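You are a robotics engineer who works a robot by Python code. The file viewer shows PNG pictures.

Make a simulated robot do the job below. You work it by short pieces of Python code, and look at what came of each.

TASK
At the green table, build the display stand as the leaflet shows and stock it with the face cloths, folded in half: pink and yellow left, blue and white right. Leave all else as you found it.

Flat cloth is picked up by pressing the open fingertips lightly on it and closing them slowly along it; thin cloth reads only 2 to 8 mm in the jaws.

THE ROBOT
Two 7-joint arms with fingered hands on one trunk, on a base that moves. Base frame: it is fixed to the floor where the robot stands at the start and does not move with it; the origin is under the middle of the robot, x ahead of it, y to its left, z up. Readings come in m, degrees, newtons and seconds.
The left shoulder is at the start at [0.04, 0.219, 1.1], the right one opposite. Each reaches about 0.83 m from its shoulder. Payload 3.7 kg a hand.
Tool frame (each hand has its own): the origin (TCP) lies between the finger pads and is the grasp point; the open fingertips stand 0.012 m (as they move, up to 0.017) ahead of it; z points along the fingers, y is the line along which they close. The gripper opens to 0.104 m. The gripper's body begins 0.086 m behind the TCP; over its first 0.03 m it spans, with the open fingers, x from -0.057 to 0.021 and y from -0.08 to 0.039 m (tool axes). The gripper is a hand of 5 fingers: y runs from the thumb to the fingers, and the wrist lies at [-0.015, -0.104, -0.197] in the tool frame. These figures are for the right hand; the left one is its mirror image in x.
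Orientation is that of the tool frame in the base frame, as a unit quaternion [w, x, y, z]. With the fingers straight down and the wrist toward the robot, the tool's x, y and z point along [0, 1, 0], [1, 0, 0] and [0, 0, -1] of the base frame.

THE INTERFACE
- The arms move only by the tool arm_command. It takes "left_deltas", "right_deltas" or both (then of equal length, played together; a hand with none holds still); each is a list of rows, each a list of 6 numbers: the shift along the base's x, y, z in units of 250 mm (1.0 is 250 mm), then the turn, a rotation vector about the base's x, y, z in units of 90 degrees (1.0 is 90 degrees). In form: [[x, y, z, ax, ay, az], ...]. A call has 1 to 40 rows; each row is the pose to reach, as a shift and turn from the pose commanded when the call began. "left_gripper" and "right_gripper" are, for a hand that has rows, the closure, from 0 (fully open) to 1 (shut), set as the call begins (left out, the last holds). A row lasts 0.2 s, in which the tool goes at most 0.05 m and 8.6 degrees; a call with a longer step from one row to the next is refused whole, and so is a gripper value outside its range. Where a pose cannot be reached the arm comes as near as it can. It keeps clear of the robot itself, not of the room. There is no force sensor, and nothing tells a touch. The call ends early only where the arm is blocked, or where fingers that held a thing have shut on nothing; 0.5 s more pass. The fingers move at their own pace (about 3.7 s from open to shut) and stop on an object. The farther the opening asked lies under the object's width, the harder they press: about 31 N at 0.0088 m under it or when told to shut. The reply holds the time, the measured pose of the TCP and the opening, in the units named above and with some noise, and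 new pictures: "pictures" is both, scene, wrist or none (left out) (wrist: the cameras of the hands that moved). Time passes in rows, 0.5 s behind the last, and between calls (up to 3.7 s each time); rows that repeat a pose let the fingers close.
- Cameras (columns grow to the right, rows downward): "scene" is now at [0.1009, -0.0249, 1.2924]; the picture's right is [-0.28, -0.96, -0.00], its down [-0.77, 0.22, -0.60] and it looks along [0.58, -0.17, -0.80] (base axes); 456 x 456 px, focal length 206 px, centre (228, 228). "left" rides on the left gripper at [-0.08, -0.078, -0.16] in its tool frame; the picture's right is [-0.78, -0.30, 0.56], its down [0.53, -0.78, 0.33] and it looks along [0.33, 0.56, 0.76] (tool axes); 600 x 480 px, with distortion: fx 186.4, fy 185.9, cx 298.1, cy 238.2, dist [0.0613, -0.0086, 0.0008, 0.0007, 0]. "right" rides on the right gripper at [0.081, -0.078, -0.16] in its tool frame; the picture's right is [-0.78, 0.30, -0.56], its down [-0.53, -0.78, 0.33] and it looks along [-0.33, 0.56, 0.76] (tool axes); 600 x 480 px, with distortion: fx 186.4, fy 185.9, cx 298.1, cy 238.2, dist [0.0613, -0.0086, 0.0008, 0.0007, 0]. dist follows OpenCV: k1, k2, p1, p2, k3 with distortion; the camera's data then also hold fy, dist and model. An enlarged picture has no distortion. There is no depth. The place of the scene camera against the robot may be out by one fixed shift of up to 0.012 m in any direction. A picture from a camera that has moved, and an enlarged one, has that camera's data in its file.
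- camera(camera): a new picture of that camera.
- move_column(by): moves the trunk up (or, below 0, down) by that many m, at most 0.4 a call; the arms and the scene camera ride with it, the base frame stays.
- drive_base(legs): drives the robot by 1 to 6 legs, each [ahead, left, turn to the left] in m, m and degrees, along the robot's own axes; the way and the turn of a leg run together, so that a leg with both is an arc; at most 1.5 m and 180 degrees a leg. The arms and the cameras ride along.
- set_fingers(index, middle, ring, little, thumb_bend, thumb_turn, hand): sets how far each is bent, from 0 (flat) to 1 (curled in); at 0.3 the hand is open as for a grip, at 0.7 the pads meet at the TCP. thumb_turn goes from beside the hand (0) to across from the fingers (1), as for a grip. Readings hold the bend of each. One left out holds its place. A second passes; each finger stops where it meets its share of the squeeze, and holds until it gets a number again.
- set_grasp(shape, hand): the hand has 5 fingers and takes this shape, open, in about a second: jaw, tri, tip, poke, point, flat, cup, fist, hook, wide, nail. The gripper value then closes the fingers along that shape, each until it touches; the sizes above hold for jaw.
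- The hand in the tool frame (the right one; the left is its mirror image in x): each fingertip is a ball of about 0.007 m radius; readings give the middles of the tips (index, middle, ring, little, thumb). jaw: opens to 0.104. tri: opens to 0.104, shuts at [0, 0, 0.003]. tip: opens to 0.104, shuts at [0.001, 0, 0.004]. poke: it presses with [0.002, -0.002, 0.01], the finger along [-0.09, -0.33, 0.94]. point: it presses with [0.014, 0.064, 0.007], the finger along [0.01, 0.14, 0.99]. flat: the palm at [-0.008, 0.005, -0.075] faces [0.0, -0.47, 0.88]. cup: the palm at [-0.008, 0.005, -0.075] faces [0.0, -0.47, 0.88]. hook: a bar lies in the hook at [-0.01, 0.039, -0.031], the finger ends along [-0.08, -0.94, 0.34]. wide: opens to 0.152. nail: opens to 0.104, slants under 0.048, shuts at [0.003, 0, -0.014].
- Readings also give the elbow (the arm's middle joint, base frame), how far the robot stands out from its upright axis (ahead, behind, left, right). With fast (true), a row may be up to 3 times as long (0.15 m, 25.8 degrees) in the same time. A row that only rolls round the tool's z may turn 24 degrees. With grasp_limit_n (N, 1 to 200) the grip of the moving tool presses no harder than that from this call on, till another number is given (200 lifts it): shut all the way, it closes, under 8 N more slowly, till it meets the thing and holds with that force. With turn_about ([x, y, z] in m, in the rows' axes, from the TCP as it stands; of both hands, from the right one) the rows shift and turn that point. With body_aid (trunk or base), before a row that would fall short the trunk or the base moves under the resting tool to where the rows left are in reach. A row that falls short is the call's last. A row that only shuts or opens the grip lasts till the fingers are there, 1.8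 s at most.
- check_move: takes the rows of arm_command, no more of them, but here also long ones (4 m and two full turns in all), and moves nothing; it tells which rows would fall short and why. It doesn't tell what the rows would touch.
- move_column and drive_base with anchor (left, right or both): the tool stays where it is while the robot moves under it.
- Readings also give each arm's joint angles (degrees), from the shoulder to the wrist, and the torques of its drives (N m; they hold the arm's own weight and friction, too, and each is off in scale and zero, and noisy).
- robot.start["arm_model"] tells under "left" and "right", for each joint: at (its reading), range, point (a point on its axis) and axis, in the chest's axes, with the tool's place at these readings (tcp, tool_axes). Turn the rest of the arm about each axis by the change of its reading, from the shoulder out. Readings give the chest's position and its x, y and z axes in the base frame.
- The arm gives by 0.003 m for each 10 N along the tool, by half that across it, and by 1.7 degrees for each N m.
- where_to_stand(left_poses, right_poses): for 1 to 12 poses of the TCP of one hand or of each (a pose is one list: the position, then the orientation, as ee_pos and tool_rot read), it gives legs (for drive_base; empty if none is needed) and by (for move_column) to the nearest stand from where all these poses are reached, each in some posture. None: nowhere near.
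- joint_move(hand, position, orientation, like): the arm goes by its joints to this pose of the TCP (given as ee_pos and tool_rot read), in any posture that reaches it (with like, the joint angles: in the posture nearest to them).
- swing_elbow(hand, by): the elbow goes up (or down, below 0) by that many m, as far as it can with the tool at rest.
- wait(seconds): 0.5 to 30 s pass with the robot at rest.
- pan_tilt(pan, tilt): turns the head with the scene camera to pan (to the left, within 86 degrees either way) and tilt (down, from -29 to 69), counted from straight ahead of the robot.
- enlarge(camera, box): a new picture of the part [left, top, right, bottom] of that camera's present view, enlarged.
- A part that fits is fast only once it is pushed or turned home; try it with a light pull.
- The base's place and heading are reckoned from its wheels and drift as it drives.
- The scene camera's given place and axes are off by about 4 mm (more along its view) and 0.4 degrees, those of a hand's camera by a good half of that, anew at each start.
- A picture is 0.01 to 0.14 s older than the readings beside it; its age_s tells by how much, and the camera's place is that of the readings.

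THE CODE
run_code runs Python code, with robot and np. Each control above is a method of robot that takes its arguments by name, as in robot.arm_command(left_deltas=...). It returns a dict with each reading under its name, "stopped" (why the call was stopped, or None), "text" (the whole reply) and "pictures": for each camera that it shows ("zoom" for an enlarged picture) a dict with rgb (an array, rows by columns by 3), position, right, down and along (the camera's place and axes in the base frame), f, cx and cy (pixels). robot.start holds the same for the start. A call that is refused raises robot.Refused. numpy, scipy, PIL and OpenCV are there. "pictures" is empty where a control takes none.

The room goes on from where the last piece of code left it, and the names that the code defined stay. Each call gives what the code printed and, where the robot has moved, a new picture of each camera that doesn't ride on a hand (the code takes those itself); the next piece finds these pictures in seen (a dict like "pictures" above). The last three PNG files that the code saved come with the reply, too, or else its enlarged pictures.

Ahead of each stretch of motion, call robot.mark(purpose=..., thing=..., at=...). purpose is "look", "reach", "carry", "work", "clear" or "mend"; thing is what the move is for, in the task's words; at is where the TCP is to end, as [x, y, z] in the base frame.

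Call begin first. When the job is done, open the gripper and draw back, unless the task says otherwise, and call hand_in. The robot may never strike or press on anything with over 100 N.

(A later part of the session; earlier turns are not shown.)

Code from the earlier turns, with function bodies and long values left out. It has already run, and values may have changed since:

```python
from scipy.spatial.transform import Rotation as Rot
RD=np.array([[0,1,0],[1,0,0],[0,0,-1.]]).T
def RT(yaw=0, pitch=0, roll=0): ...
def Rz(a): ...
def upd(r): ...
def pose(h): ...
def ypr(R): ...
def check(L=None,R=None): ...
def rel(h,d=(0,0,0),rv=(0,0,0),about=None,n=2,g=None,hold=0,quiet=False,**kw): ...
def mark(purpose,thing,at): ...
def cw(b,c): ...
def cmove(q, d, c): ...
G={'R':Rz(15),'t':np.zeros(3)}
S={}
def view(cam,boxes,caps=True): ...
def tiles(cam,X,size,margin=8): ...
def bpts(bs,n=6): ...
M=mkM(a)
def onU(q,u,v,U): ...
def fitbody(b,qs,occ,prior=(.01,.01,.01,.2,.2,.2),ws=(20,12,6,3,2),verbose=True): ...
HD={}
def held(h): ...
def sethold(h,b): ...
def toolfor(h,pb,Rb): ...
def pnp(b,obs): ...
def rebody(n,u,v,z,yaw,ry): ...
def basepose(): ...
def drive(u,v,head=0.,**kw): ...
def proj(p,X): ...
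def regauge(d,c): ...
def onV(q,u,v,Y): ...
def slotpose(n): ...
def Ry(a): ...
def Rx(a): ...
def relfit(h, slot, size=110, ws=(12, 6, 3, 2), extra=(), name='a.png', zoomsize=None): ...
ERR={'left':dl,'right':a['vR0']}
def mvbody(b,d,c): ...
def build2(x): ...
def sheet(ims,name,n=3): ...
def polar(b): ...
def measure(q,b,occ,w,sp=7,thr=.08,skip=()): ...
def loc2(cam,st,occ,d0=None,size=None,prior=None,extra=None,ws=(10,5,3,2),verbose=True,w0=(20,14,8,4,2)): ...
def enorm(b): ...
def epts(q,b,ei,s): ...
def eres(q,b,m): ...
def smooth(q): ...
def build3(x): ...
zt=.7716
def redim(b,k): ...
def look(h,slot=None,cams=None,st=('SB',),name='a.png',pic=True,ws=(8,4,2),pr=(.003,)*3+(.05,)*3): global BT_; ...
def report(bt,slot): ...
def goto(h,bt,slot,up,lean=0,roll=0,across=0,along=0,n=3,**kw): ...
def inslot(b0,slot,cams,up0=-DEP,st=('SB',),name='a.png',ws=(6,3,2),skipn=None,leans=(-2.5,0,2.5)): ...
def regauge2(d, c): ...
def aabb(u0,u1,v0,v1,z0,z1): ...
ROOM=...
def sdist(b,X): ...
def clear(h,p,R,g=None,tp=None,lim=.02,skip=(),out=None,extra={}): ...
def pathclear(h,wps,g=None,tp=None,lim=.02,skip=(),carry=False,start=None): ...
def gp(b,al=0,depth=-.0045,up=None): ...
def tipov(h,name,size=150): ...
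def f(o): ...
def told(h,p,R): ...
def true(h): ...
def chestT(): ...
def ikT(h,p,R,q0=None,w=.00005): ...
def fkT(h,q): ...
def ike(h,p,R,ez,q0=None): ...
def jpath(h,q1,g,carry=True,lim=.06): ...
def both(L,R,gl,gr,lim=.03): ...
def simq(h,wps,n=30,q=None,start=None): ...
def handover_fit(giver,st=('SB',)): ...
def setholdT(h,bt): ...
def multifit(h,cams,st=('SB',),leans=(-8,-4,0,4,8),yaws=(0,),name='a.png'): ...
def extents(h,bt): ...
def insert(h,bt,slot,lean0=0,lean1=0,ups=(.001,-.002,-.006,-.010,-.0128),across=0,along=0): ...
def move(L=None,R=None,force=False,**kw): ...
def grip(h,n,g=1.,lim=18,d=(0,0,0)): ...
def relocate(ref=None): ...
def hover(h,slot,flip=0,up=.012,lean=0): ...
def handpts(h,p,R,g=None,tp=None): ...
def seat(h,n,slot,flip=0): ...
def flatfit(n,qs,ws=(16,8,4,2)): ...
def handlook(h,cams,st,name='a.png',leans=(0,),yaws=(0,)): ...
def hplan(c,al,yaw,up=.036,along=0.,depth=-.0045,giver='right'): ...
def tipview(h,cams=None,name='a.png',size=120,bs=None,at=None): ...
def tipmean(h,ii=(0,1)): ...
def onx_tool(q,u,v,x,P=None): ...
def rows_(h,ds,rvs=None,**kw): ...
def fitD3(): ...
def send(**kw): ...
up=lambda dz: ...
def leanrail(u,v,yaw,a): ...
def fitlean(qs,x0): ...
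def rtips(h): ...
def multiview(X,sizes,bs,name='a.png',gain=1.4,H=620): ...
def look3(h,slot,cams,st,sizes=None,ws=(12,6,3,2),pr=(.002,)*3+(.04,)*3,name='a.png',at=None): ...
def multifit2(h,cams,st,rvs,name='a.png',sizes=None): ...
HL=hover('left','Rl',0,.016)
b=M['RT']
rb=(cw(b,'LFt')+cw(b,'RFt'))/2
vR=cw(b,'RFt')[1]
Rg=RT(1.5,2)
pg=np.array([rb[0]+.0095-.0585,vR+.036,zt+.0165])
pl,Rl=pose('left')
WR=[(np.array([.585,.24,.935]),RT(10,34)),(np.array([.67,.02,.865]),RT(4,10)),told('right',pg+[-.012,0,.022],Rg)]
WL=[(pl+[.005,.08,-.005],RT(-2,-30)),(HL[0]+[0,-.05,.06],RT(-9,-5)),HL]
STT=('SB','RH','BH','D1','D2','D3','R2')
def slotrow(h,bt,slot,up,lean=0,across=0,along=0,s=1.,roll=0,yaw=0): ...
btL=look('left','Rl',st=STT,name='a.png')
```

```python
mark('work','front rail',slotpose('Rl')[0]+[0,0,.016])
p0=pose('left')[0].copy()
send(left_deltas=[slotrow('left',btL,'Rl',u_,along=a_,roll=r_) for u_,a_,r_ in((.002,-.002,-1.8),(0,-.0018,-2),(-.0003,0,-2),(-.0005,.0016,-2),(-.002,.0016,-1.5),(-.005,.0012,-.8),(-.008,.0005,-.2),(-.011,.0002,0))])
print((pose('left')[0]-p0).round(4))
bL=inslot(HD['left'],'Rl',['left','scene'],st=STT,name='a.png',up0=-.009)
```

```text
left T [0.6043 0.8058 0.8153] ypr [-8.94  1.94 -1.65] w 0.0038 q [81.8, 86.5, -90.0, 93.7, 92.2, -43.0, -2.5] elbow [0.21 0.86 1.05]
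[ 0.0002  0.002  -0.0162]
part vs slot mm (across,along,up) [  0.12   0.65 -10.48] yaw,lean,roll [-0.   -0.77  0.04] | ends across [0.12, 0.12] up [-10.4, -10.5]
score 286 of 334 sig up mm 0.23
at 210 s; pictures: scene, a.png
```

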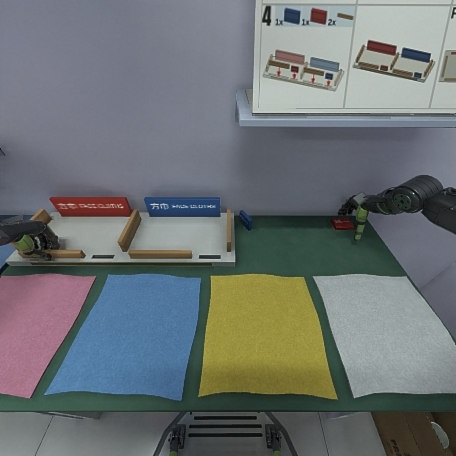

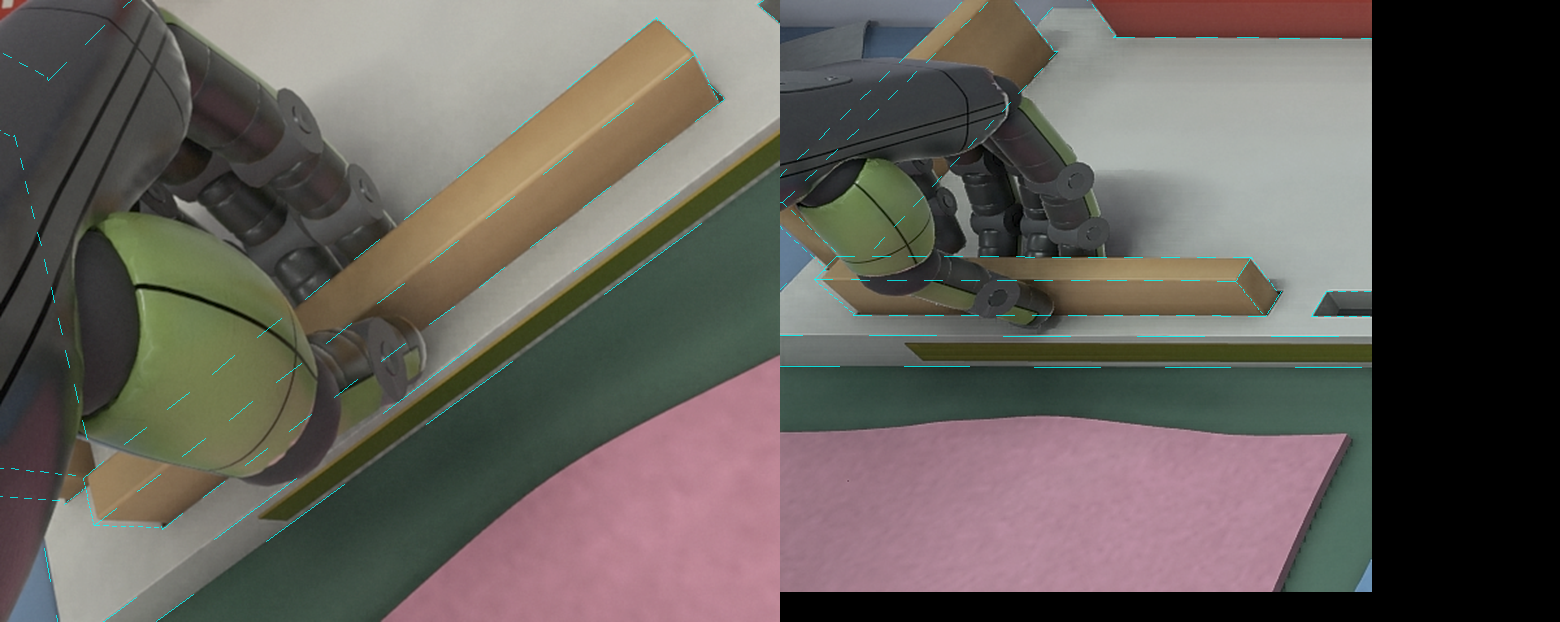

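```python
mark('clear','front rail',pose('left')[0]+[0,0,.04])
rel('left',(0,0,0),n=1,g=.70,quiet=True)
seat('left','R1','Rl')
b_=inslot(M['R1'],'Rl',['left','scene'],st=STT,skipn='R1',name='b.png')
d,qs=loc2('scene',[M[k] for k in('SB','BH','D1','R2','D3')],list(M.values()),extra=bpts([M['RT'],M['BT']],6))
flatfit('RT',qs); flatfit('BT',qs)
d,qh=loc2('right',[M[k] for k in('RT','BT','SB','D1')],list(M.values()))
print(true('right')[0].round(4),ypr(true('right')[1]))
tipview('right',size=170,at=pose('right')[0]+[.03,0,-.015])
```

```text
part vs slot mm (across,along,up) [ -0.08   0.4  -11.67] yaw,lean,roll [-0.   -0.38  0.43] | ends across [-0.08, -0.07] up [-11.0, -12.3]
score 337 of 389 sig up mm 0.23
edge fit: n 2045 median px 0.25 inl 0.86
scene true-told mm [ 1.3 -8.4 -2.4] deg [-0.1  -0.15  0.39] sig [0.22 0.38 0.41]
edge fit: n 60 median px 0.44 inl 0.82
RT [-0.0015  0.0022 -0.     -0.002 ] {'LFb': [0.7389, -0.0458, 0.7825], 'RFb': [0.7403, -0.1069, 0.7825], 'RFt': [0.7851, -0.1058, 0.7825]}
edge fit: n 120 median px 0.17 inl 1.0
BT [-0.0012  0.0032 -0.0002 -0.0086] {'LFb': [0.7373, 0.2385, 0.7718], 'RFb': [0.7907, 0.2682, 0.7718], 'RFt': [0.7907, 0.2682, 0.8167]}
edge fit: n 117 median px 0.37 inl 0.79
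right true-told mm [ 9.2 -9.3 -6.2] deg [-0.51  0.46  0.68] sig [0.27 0.23 0.54]
[ 0.7267 -0.0728  0.81  ] [ 1.451   2.0266 -0.2542]
tips [[0.7829, -0.0651, 0.8086], [0.7828, -0.0818, 0.8078], [0.784, -0.0992, 0.8125], [0.7809, -0.1132, 0.8291], [0.6698, -0.0739, 0.8055]]
at 211 s; pictures: scene, b.png, a.png
```

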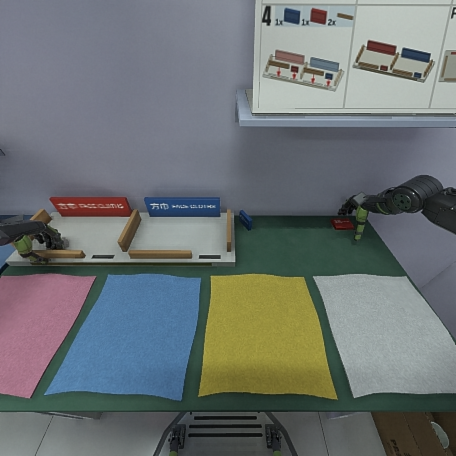

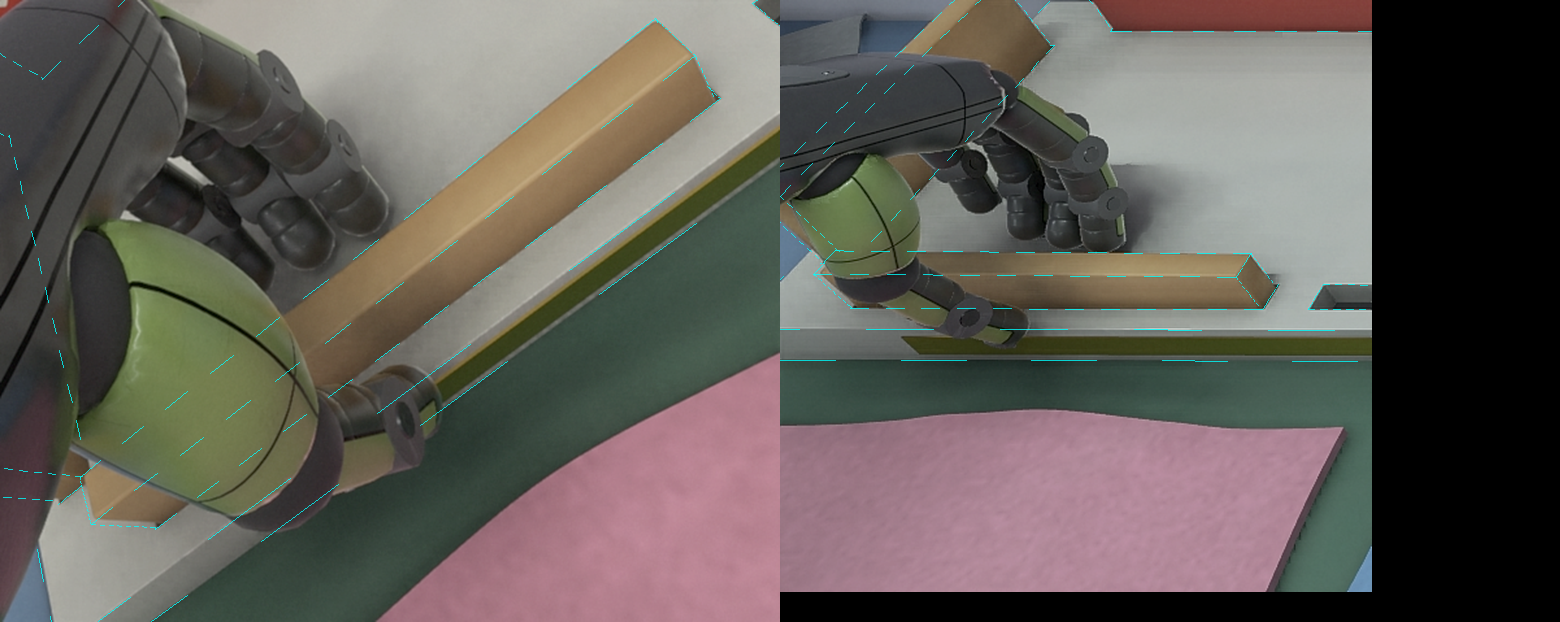

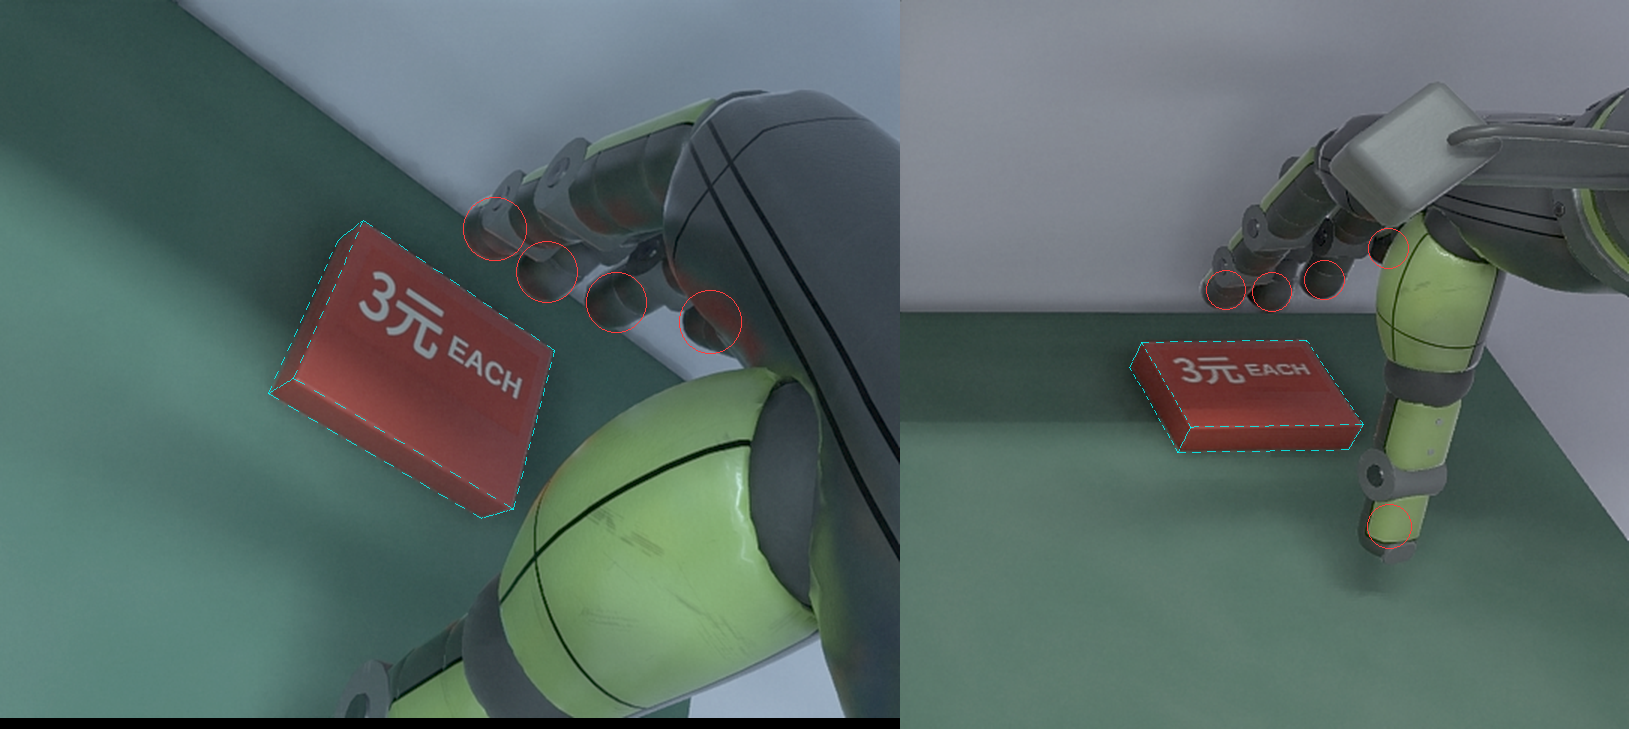

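```python
def rowT(d,rv=(0,0,0)): return np.r_[np.array(d,float)@G['R']/.25,np.array(rv,float)@G['R']/90].round(6).tolist()
p0=pose('right')[0].copy()
mark('reach','red price tag',p0+[.01,.003,-.0215])
send(right_deltas=[rowT((.005,.0015,-.003),(0,.5,0)),rowT((.0095,.003,-.008),(0,1,0)),rowT((.0105,.003,-.015),(0,1.3,0)),rowT((.0105,.003,-.0215),(0,1.3,0))],left_deltas=[rowT((0,0,z_)) for z_ in(.008,.022,.037,.045)])
print((pose('right')[0]-p0).round(4),np.array(S['right_fingertips']).round(4))
tipview('right',size=150,at=pose('right')[0]+[.035,0,-.005])
```

```text
left T [0.6041 0.8057 0.861 ] ypr [-8.94  1.98 -1.81] w 0.0309 q [85.3, 87.2, -85.4, 94.4, 92.7, -51.0, -1.9] elbow [0.2  0.86 1.06]
right T [ 0.7277 -0.0606  0.7949] ypr [0.67 1.01 0.38] w 0.0974 q [81.1, 59.5, -89.0, 79.2, 71.5, -46.9, 25.8] elbow [ 0.34 -0.16  1.03]
[ 0.0102  0.003  -0.0213] [[ 0.0063  0.0563  0.0034]
 [-0.0104  0.0557  0.0043]
 [-0.0278  0.0566 -0.0003]
 [-0.0418  0.0538 -0.017 ]
 [ 0.0004 -0.0571  0.0025]]
tips [[0.7931, -0.0622, 0.7859], [0.7929, -0.0789, 0.785], [0.7941, -0.0963, 0.7896], [0.7915, -0.1103, 0.8063], [0.6798, -0.0708, 0.7857]]
at 212 s; pictures: scene, a.png
```

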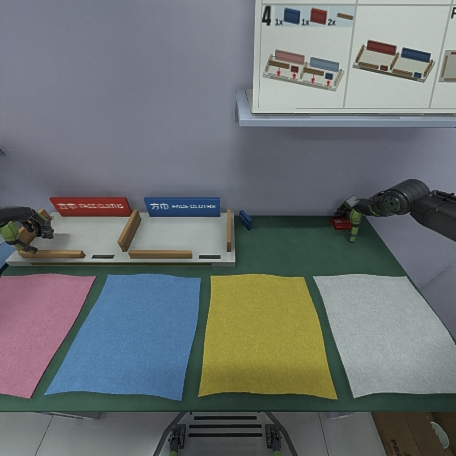

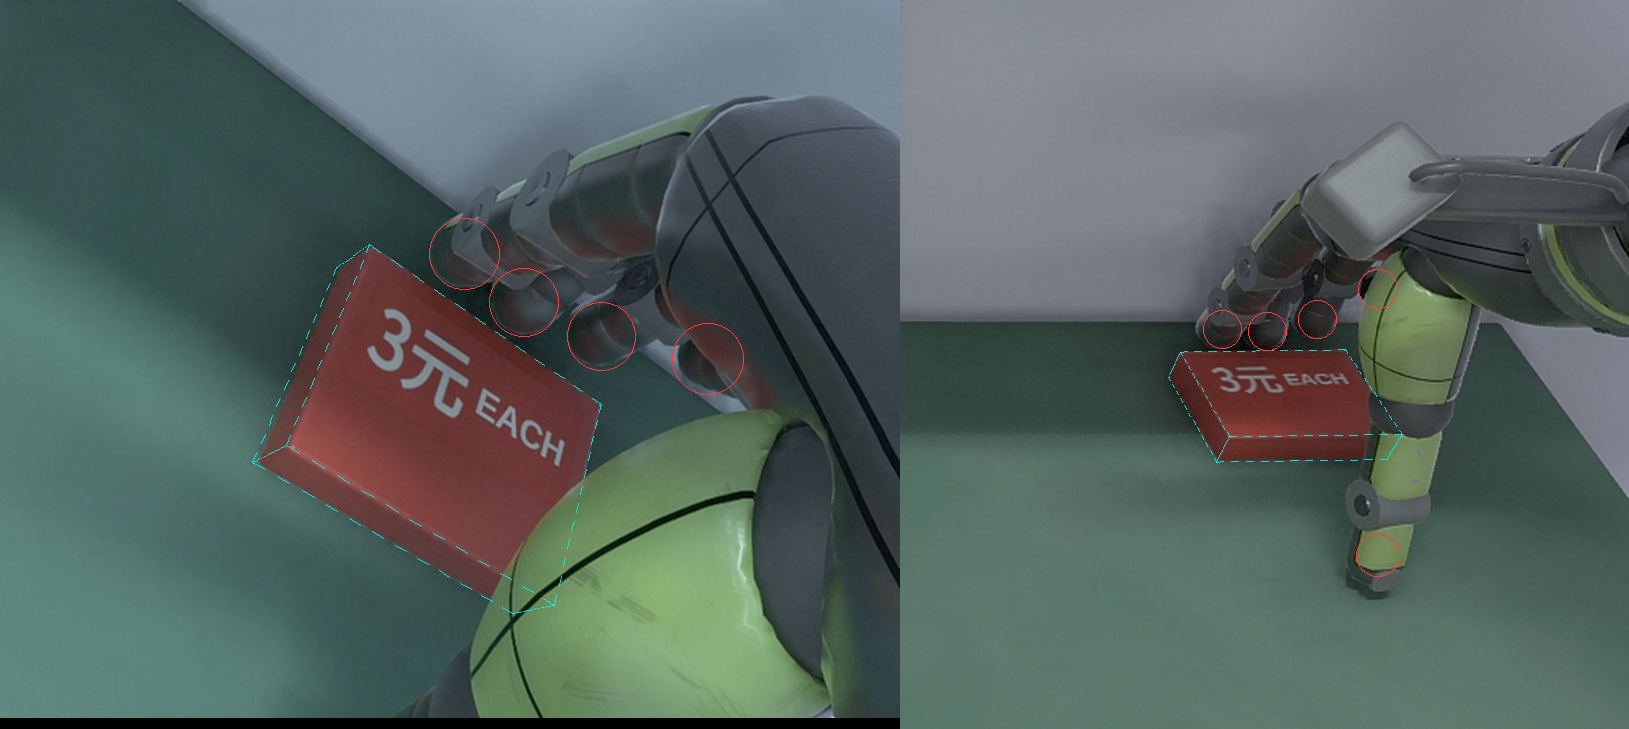

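```python
p0=pose('right')[0].copy()
mark('work','red price tag',p0+[-.012,0,-.0015])
rows_('right',[(0,0,-.0005),(-.001,0,-.001),(-.003,0,-.0015),(-.006,0,-.0015),(-.009,0,-.0015),(-.012,0,-.0015)],right_gripper=.40)
print((pose('right')[0]-p0).round(4),np.array(S['right_fingertips']).round(4))
M['RT']=dict(M['RT'],p=M['RT']['p']+[-.027,0,0])
d,qs=loc2('scene',[M[k] for k in('SB','BH','D1','R2','D3')],list(M.values()),extra=bpts([M['RT']],6),verbose=False)
flatfit('RT',qs,ws=(24,16,8,4,2))
d,qh=loc2('right',[M[k] for k in('RT','BT','SB','D1')],list(M.values()))
tipview('right',size=150,at=pose('right')[0]+[.01,0,-.005])
```

```text
right T [ 0.7165 -0.0605  0.7929] ypr [0.67 1.01 0.38] w 0.0608 q [81.4, 61.5, -90.5, 82.3, 70.3, -46.1, 27.9] elbow [ 0.33 -0.16  1.03]
[-0.0113  0.0001 -0.002 ] [[ 0.0063  0.038   0.004 ]
 [-0.0106  0.038   0.0041]
 [-0.0276  0.0396 -0.0003]
 [-0.0427  0.0401 -0.0124]
 [-0.0002 -0.0396  0.0029]]
edge fit: n 29 median px 0.65 inl 0.72
RT [ 0.001  -0.001   0.0001  0.0267] {'LFb': [0.7121, -0.0474, 0.7825], 'RFb': [0.7151, -0.1084, 0.7825], 'RFt': [0.7599, -0.1062, 0.7825]}
edge fit: n 63 median px 0.66 inl 0.73
right true-told mm [ 8.5 -8.  -4.6] deg [-0.44  0.59  0.53] sig [0.4  0.38 0.96]
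tips [[0.7629, -0.0614, 0.7846], [0.7632, -0.0783, 0.7845], [0.7652, -0.0953, 0.7889], [0.7659, -0.1103, 0.8011], [0.6854, -0.0695, 0.7851]]
at 214 s; pictures: scene, a.png
```

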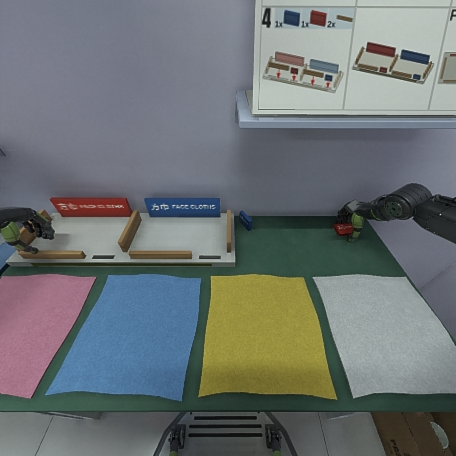

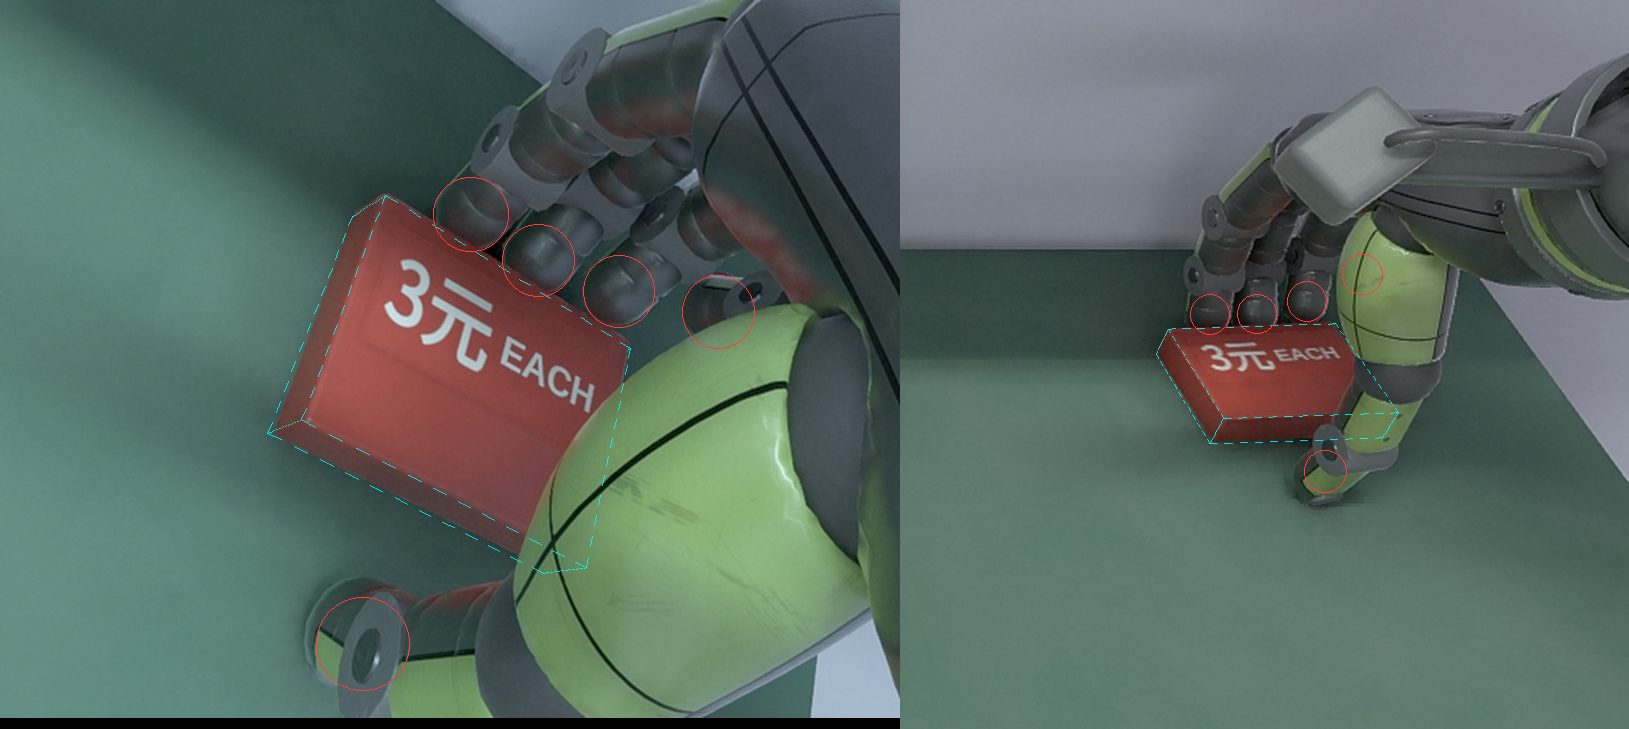

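```python
p0=pose('right')[0].copy()
mark('reach','red price tag',p0+[.0105,-.0235,-.003])
rows_('right',[(.005,-.001,.001),(.009,-.010,.001),(.0105,-.020,0),(.0105,-.0235,-.002),(.0105,-.0235,-.0035)],[(0,0,0),(0,.5,.3),(0,1,.6),(0,1.3,.8),(0,1.3,.8)])
print((pose('right')[0]-p0).round(4))
tipview('right',size=150,at=pose('right')[0]+[.0,0.01,-.005])
```

```text
right T [ 0.7274 -0.0839  0.792 ] ypr [ 1.75 -0.06  0.48] w 0.0606 q [80.8, 59.8, -89.1, 74.4, 77.6, -46.0, 17.3] elbow [ 0.34 -0.16  1.03]
[ 0.0109 -0.0234 -0.0009]
tips [[0.7736, -0.0841, 0.783], [0.7742, -0.1009, 0.7844], [0.7766, -0.1179, 0.7872], [0.7778, -0.133, 0.7993], [0.6963, -0.0937, 0.785]]
at 216 s; pictures: scene, a.png
```

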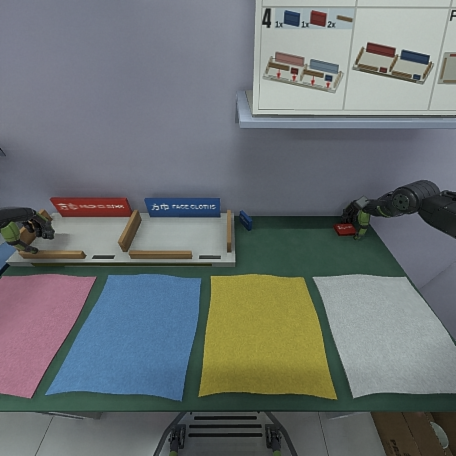

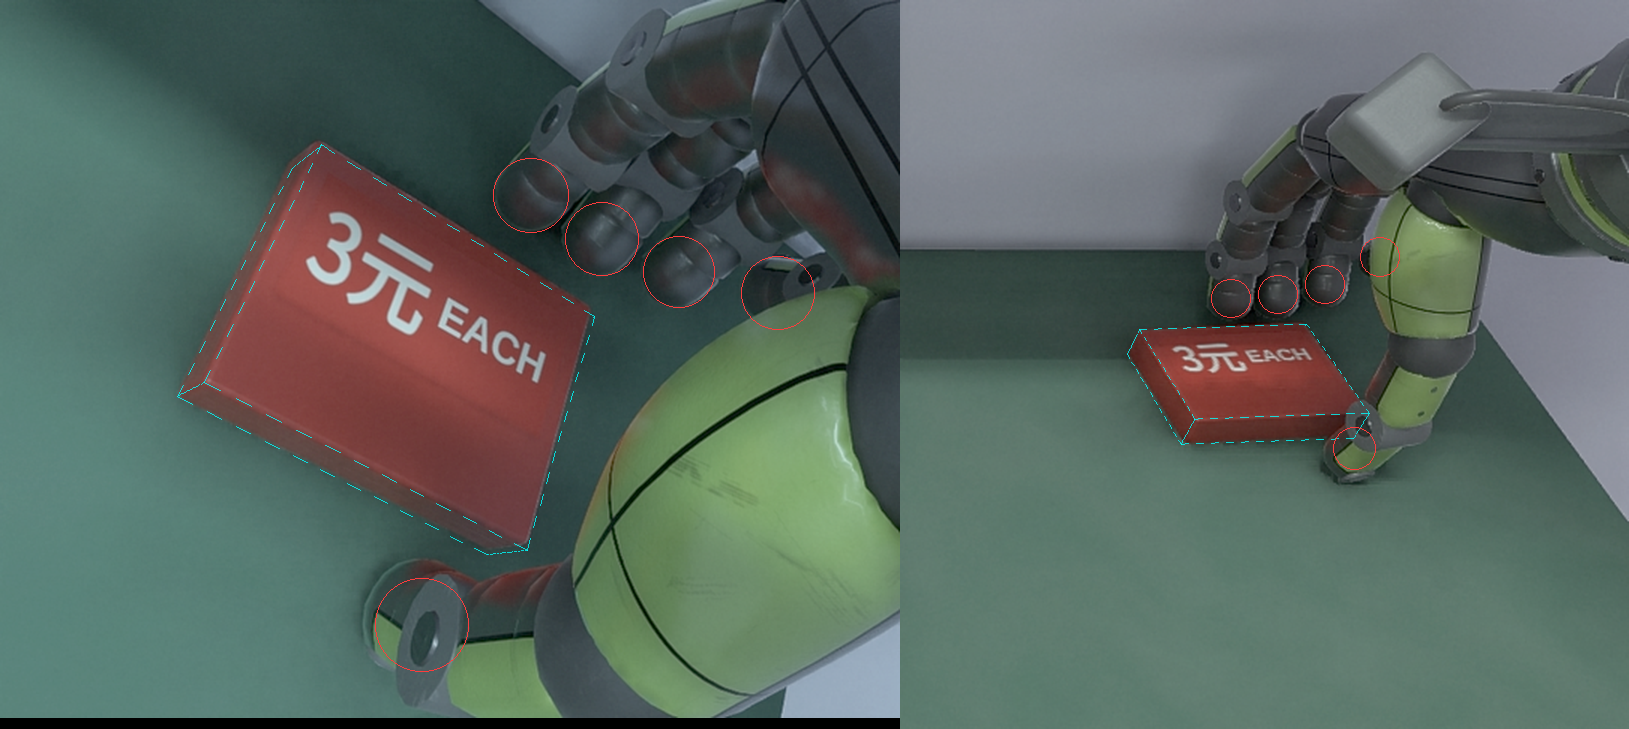

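```python
mark('reach','red price tag',pose('right')[0])
rows_('right',[(0,0,.001)]*5,right_gripper=.69,grasp_limit_n=18)
b=M.pop('RT'); setholdT('right',b)
print(S['right_width'],np.array(S['right_fingertips']).round(4))
tipview('right',size=150,at=pose('right')[0]+[.0,0.01,-.005],bs=[b])
```

```text
right T [ 0.7282 -0.0842  0.7925] ypr [ 1.75 -0.06  0.48] w 0.0398 q [80.9, 59.8, -89.0, 74.4, 77.4, -46.1, 17.4] elbow [ 0.34 -0.16  1.03]
0.0398 [[ 0.0062  0.029   0.0039]
 [-0.0115  0.029   0.0042]
 [-0.0283  0.0232  0.0003]
 [-0.0412  0.0253 -0.0121]
 [ 0.0013 -0.0253  0.0031]]
tips [[0.7654, -0.0848, 0.7837], [0.7661, -0.1025, 0.7834], [0.761, -0.1196, 0.7873], [0.7638, -0.1324, 0.7997], [0.7114, -0.0919, 0.7851]]
at 217 s; pictures: scene, a.png
```

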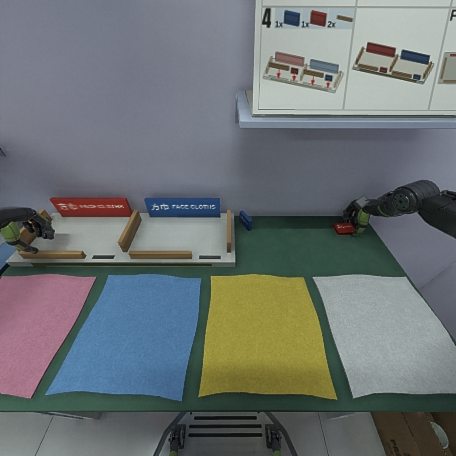

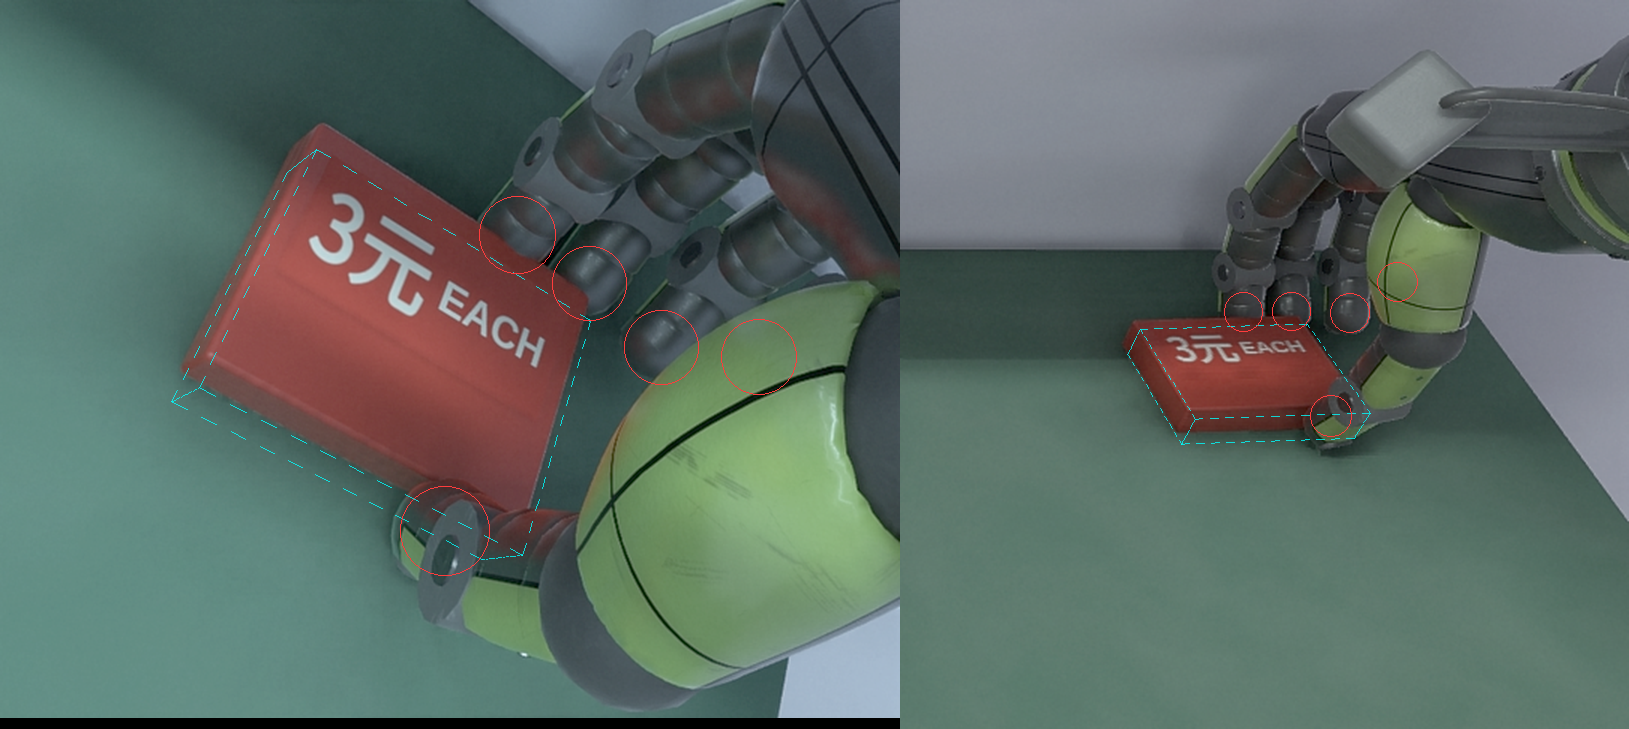

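```python
setholdT('right',dict(b,p=b['p']+[.0035,0,0]))
pr,Rr=pose('right')
mark('carry','red price tag',pr+[-.035,0,.05])
move(R=[(pr+[-.003,0,.018],Rr),(pr+[-.035,.005,.05],Rr)],step=.02,nmin=4)
mark('reach','red price tag',pose('left')[0])
r=upd(robot.set_grasp(shape='tri',hand='left')); print(S['left_width'],S['left_bend'],np.array(S['left_fingertips']).round(4))
d,qs=loc2('scene',[M[k] for k in('SB','BH','D1','R2','D3')],list(M.values()),extra=bpts([held('right')],6),verbose=False)
bt=mvbody(held('right'),ERR['right'],pose('right')[0]); qh=[cmove(q,ERR['right'],q['tool'][0]) for q in view('right',tiles('right',bpts([bt],6),130))]
bt=fitbody(bt,qh,list(M.values()),prior=(.003,)*3+(.06,)*3,ws=(24,12,6,3,2)); setholdT('right',bt); print((HD['right']['p']*1e3).round(1),HD['right']['R'].round(2))
multiview(bpts([bt]),{'right':170,'scene':60},[bt]); multiview(pose('left')[0],{'left':250},[],'b.png')
```

```text
right T [ 0.6913 -0.0791  0.8405] ypr [ 1.75 -0.36  0.28] w 0.0392 q [85.0, 66.9, -86.9, 86.6, 75.5, -53.6, 22.0] elbow [ 0.3  -0.18  1.05]
0.0979 [0.32, 0.3, 0.93, 0.93, 0.34, 0.99] [[-0.0084  0.0546  0.0044]
 [ 0.009   0.059   0.0046]
 [ 0.0249 -0.008  -0.0515]
 [ 0.0359 -0.0082 -0.0574]
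 [-0.0001 -0.0592  0.0034]]
edge fit: n 97 median px 0.16 inl 0.98
body p [ 0.6796 -0.0713  0.8305] yaw,pitch(top to wall+),roll [-163.82   86.69 -166.7 ] sig mm [0.29 0.14 0.62] [0.47 0.53 0.21]
[ 17.1 -20.    5.8] [[-0.01  1.    0.01]
 [-0.04 -0.01  1.  ]
 [ 1.    0.01  0.04]]
at 220 s; pictures: scene, a.png, b.png
```

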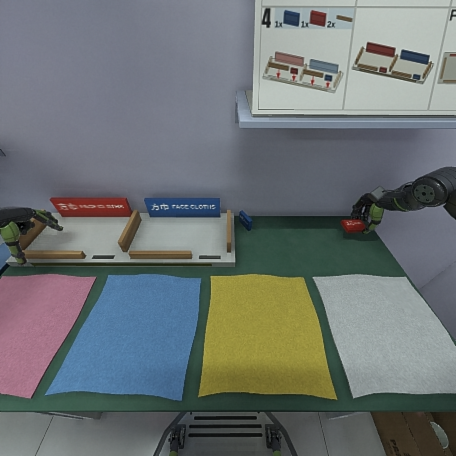

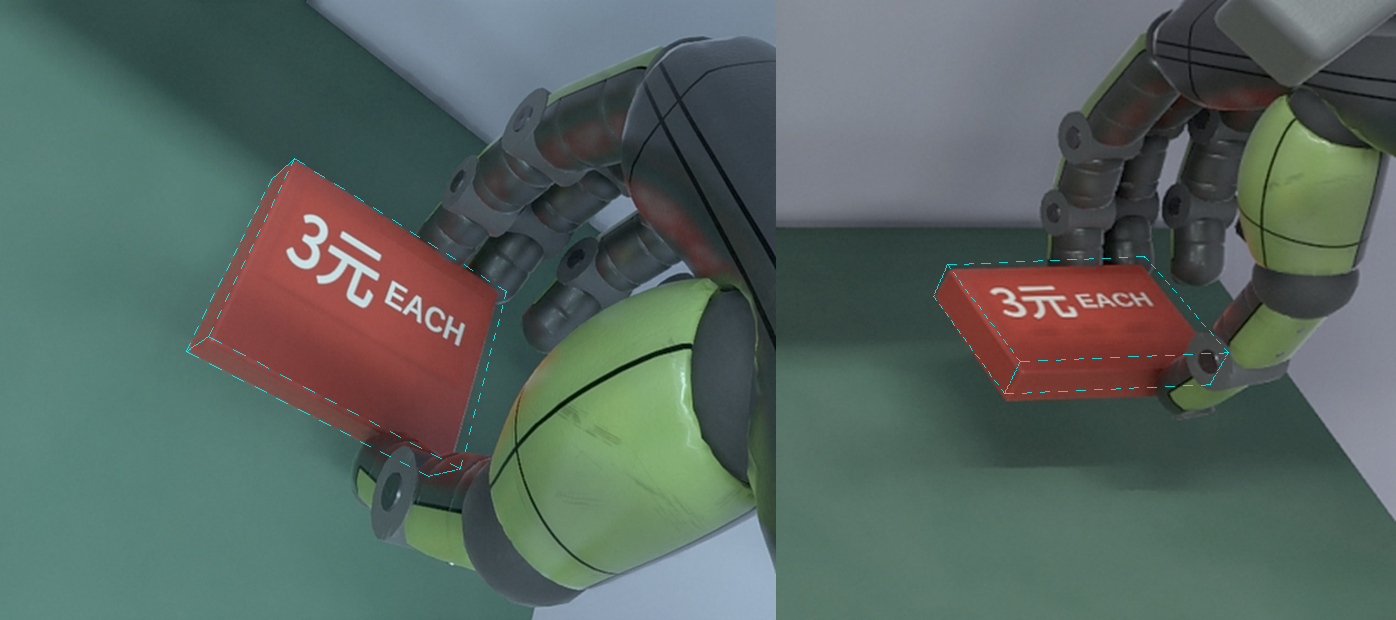

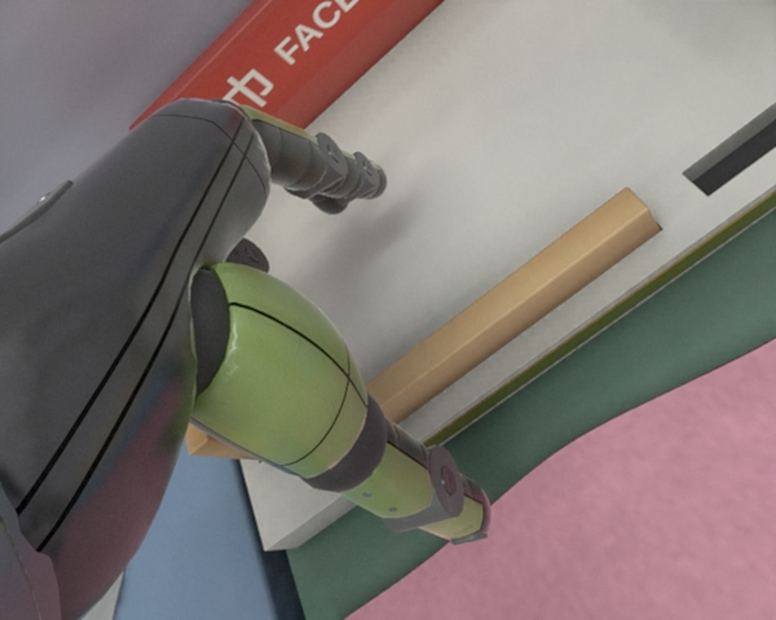

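```python
HD['right']['p']=np.array([.0155,-.0185,.009])
ERR['right']=np.array([-.0003,.0036,-.005,-.016,-.0075,.0085]); ERR['left']=np.array([.002,.001,-.002,.004,.001,.004])
def tagL(b): return told('left',gp(b,-.0305+.048,.0005,.0449-.009),b['R']@Rx(-10)@RD)
b,PR,_=hplan((.60,.415,.945),50,10); PL=tagL(b)
pr,Rr=pose('right'); pl,Rl=pose('left')
WR=[(np.array([.635,.10,.885]),RT(6,14)),PR]; pre=(PL[0]-PL[1][:,2]*.04,PL[1]); WL=[(np.array([.61,.68,.935]),RT(-2,-15)),pre]
print(ypr(PL[1]))
simq('right',WR); simq('left',WL+[PL]); pathclear('right',WR,tp=S['right_fingertips'],carry=True,lim=.03); pathclear('left',WL+[PL],g=.62,lim=.03); both(WL,WR,.62,None); check(WL+[PL],WR)
```

```text
[  9.5732 -39.9825 -10.3075]
right end q [  80.   12.  -96.  124.  -12. -103.   93.] elbow [0.47 0.06 1.  ] min elbow z 1.0
left end q [ 98.  32. -81.  82. 101. -98.  68.] elbow [0.44 0.7  1.1 ] min elbow z 1.06
clearance mm {}
clearance mm {}
{'hands': (22.0, 'th/f0', 1.0), 'left-part': (24.7, 'f1', 1.0)}
every row is in reach
left fingertips at the last pose, as now bent (base frame): [[0.733, 0.241, 0.919], [0.736, 0.257, 0.914], [0.721, 0.285, 0.997], [0.726, 0.298, 1.002], [0.647, 0.259, 0.994]]
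right fingertips at the last pose, as now bent (base frame): [[0.694, 0.223, 0.974], [0.692, 0.206, 0.973], [0.683, 0.19, 0.97], [0.674, 0.177, 0.979], [0.659, 0.222, 0.931]]
at 220 s; pictures: scene
```

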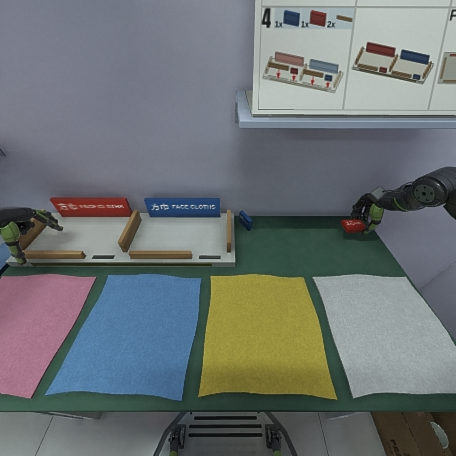

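```python
mark('carry','red price tag',PR[0])
move(L=WL,R=WR,gl=.66)
STT=('SB','RH','BH','D1','D2','D3','R2','R1')
b1,qg,qt=handover_fit('right',st=STT); setholdT('right',b1)
print(np.array(S['left_fingertips']).round(4))
PL=tagL(b1); both([PL],None,None,None)
multiview(bpts([b1]),{'left':150,'right':170,'scene':76},[b1],H=520)
```

```text
left T [0.6275 0.4448 0.9866] ypr [  9.67 -40.06  -9.87] w 0.0342 q [103.3, 29.6, -84.9, 72.5, 104.5, -99.5, 61.9] elbow [0.44 0.68 1.13]
right T [0.5921 0.3952 0.9534] ypr [ 7.11 51.92  3.37] w 0.0386 q [81.1, 11.1, -96.8, 124.1, -10.6, -103.5, 94.4] elbow [0.47 0.07 1.01]
edge fit: n 2553 median px 0.37 inl 0.69
right true-told mm [ 0.1  3.  -5.1] deg [-0.88 -0.72  0.47] sig [0.05 0.08 0.04]
edge fit: n 1035 median px 0.33 inl 0.87
left true-told mm [ 2.2  1.9 -1.7] deg [0.06 0.02 0.24] sig [0.16 0.21 0.1 ]
edge fit: n 2681 median px 0.31 inl 0.79
scene true-told mm [ 2.3 -9.5 -2.7] deg [-0.02 -0.13  0.45] sig [0.23 0.27 0.36]
edge fit: n 313 median px 0.45 inl 0.84
body p [0.5873 0.4141 0.9276] yaw,pitch(top to wall+),roll [13.11 37.17  1.38] sig mm [0.1  0.06 0.07] [0.16 0.23 0.19]
[[-0.0075  0.0237  0.0043]
 [ 0.0088  0.0248  0.004 ]
 [ 0.0246 -0.0064 -0.0551]
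 [ 0.0366 -0.0079 -0.0626]
 [-0.0002 -0.0265  0.0031]]
{'hands': (12.3, 'th/f0', 1.0), 'left-part': (10.4, 'f0', 1.0)}
at 223 s; pictures: scene, a.png
```

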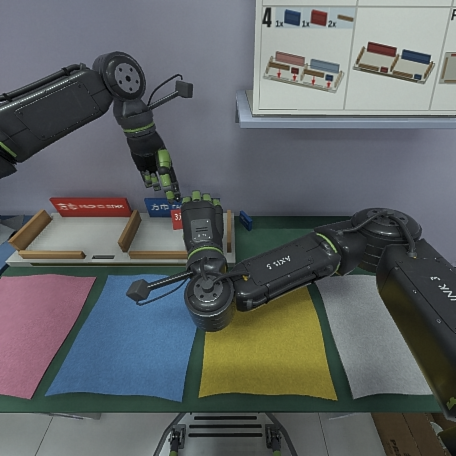

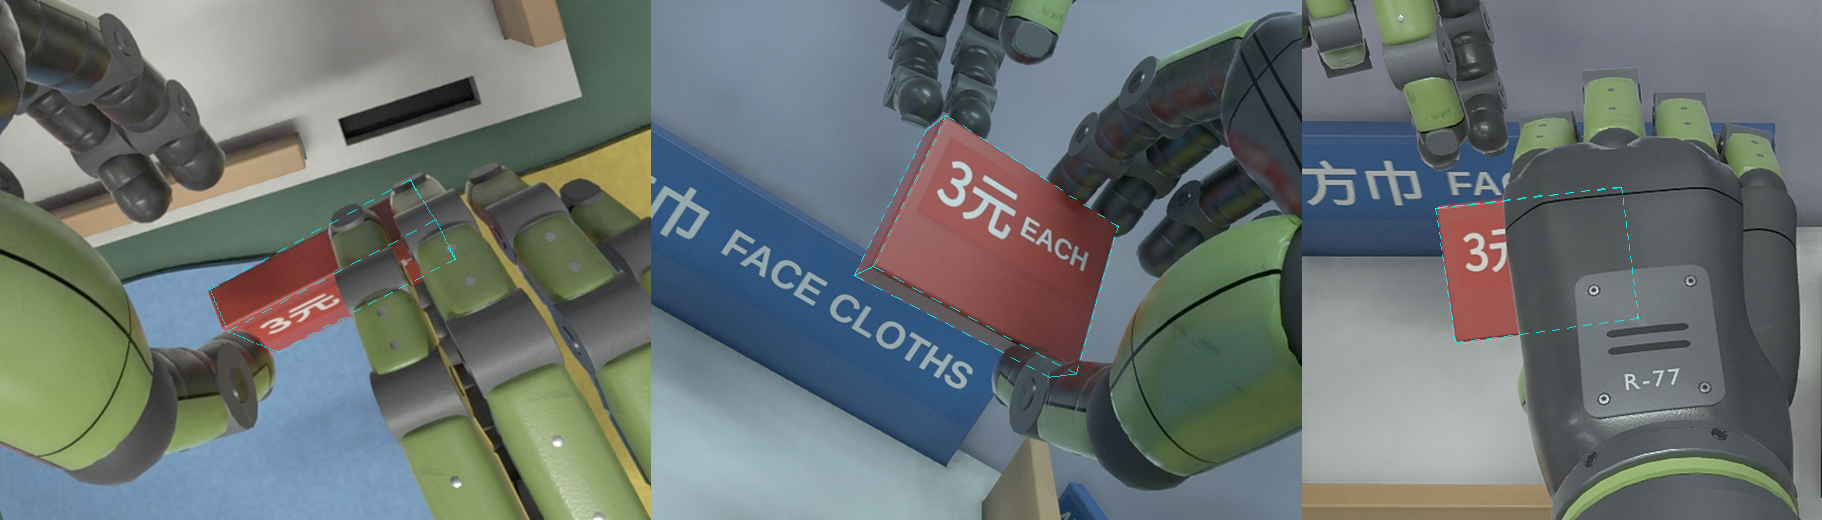

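```python
PL=told('left',gp(b1,-.0305+.047,.001,.0449-.010),b1['R']@Rx(-10)@RD)
mark('reach','red price tag',PL[0])
move(L=[PL],nmin=5)
d,_=loc2('left',[M[n] for n in STT],list(M.values())+[b1]); pt,Rt_=true('left'); print('tips in part frame',((pt+np.array(S['left_fingertips'])@Rt_.T-b1['p'])@b1['R']*1e3).round(1)[[0,1,4]])
multiview(bpts([b1]),{'left':150,'right':170,'scene':76},[b1],H=520)
```

```text
left T [0.6032 0.4323 0.957 ] ypr [ 12.74 -37.01  -9.09] w 0.0342 q [101.4, 33.5, -85.6, 85.8, 101.3, -94.4, 72.4] elbow [0.44 0.7  1.12]
edge fit: n 1436 median px 0.3 inl 0.85
left true-told mm [ 1.8  1.2 -2.6] deg [0.21 0.23 0.11] sig [0.12 0.08 0.09]
tips in part frame [[ 24.7   7.5  31.2]
 [ 25.8  23.6  28.6]
 [-25.5  15.   31.1]]
at 225 s; pictures: scene, a.png
```

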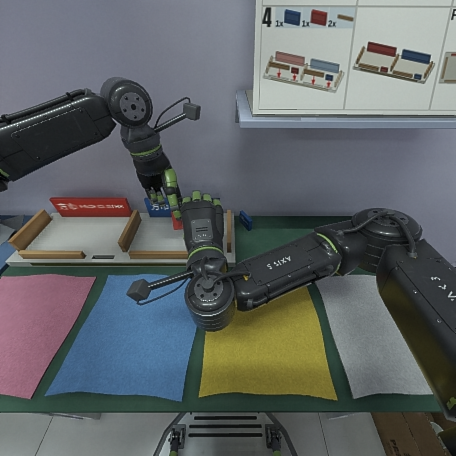

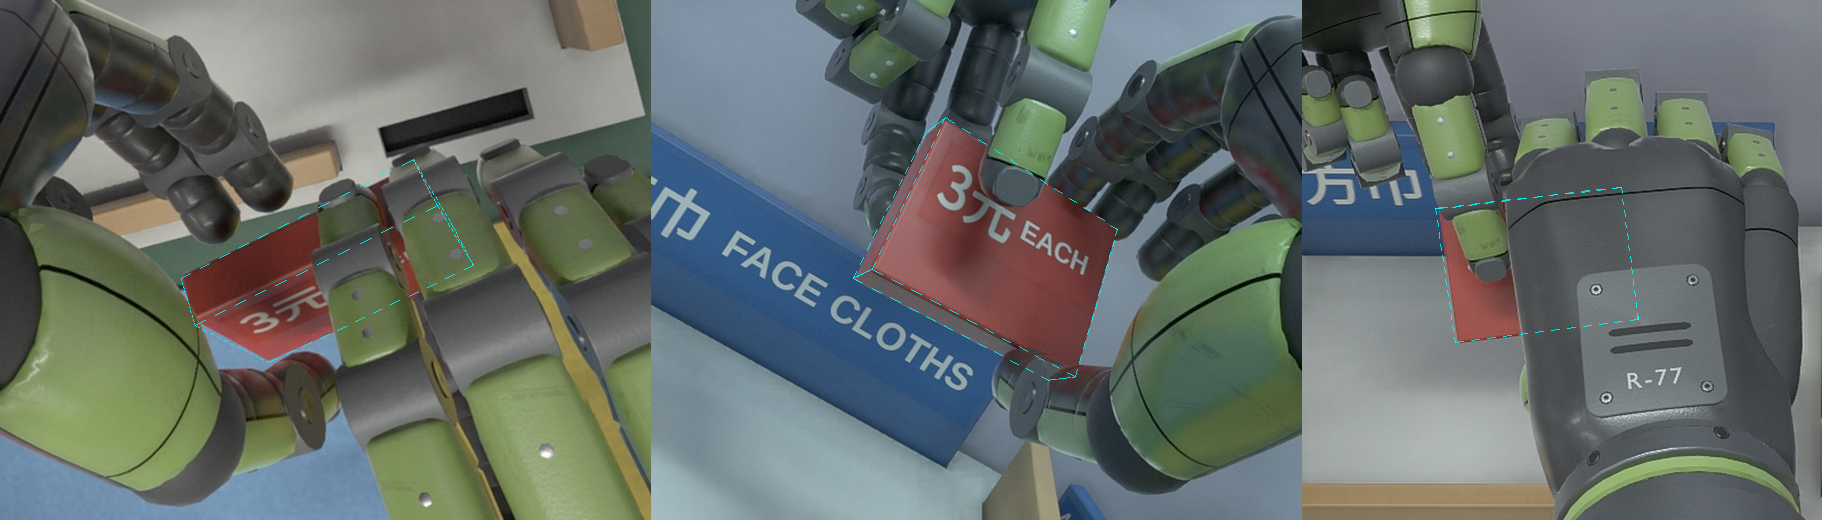

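```python
mark('reach','red price tag',pose('left')[0])
rel('left',(0,0,0),n=1,g=1.,grasp_limit_n=16)
print(S['left_width'],S['left_bend'],np.array(S['left_fingertips']).round(4),S['right_width'])
multiview(bpts([b1]),{'left':150,'right':170,'scene':76},[b1],H=520)
```

```text
left T [0.6035 0.4326 0.957 ] ypr [ 12.7  -37.08  -9.19] w 0.0035 q [101.4, 33.5, -85.6, 85.7, 101.3, -94.5, 72.4] elbow [0.44 0.7  1.12]
0.0035 [0.67, 0.68, 0.98, 0.99, 0.68, 1.0] [[-0.0107  0.0099  0.0053]
 [ 0.0092  0.0104  0.003 ]
 [ 0.0246 -0.0063 -0.0601]
 [ 0.0357 -0.007  -0.0663]
 [ 0.0003 -0.012   0.0029]] 0.0386
at 227 s; pictures: scene, a.png
```

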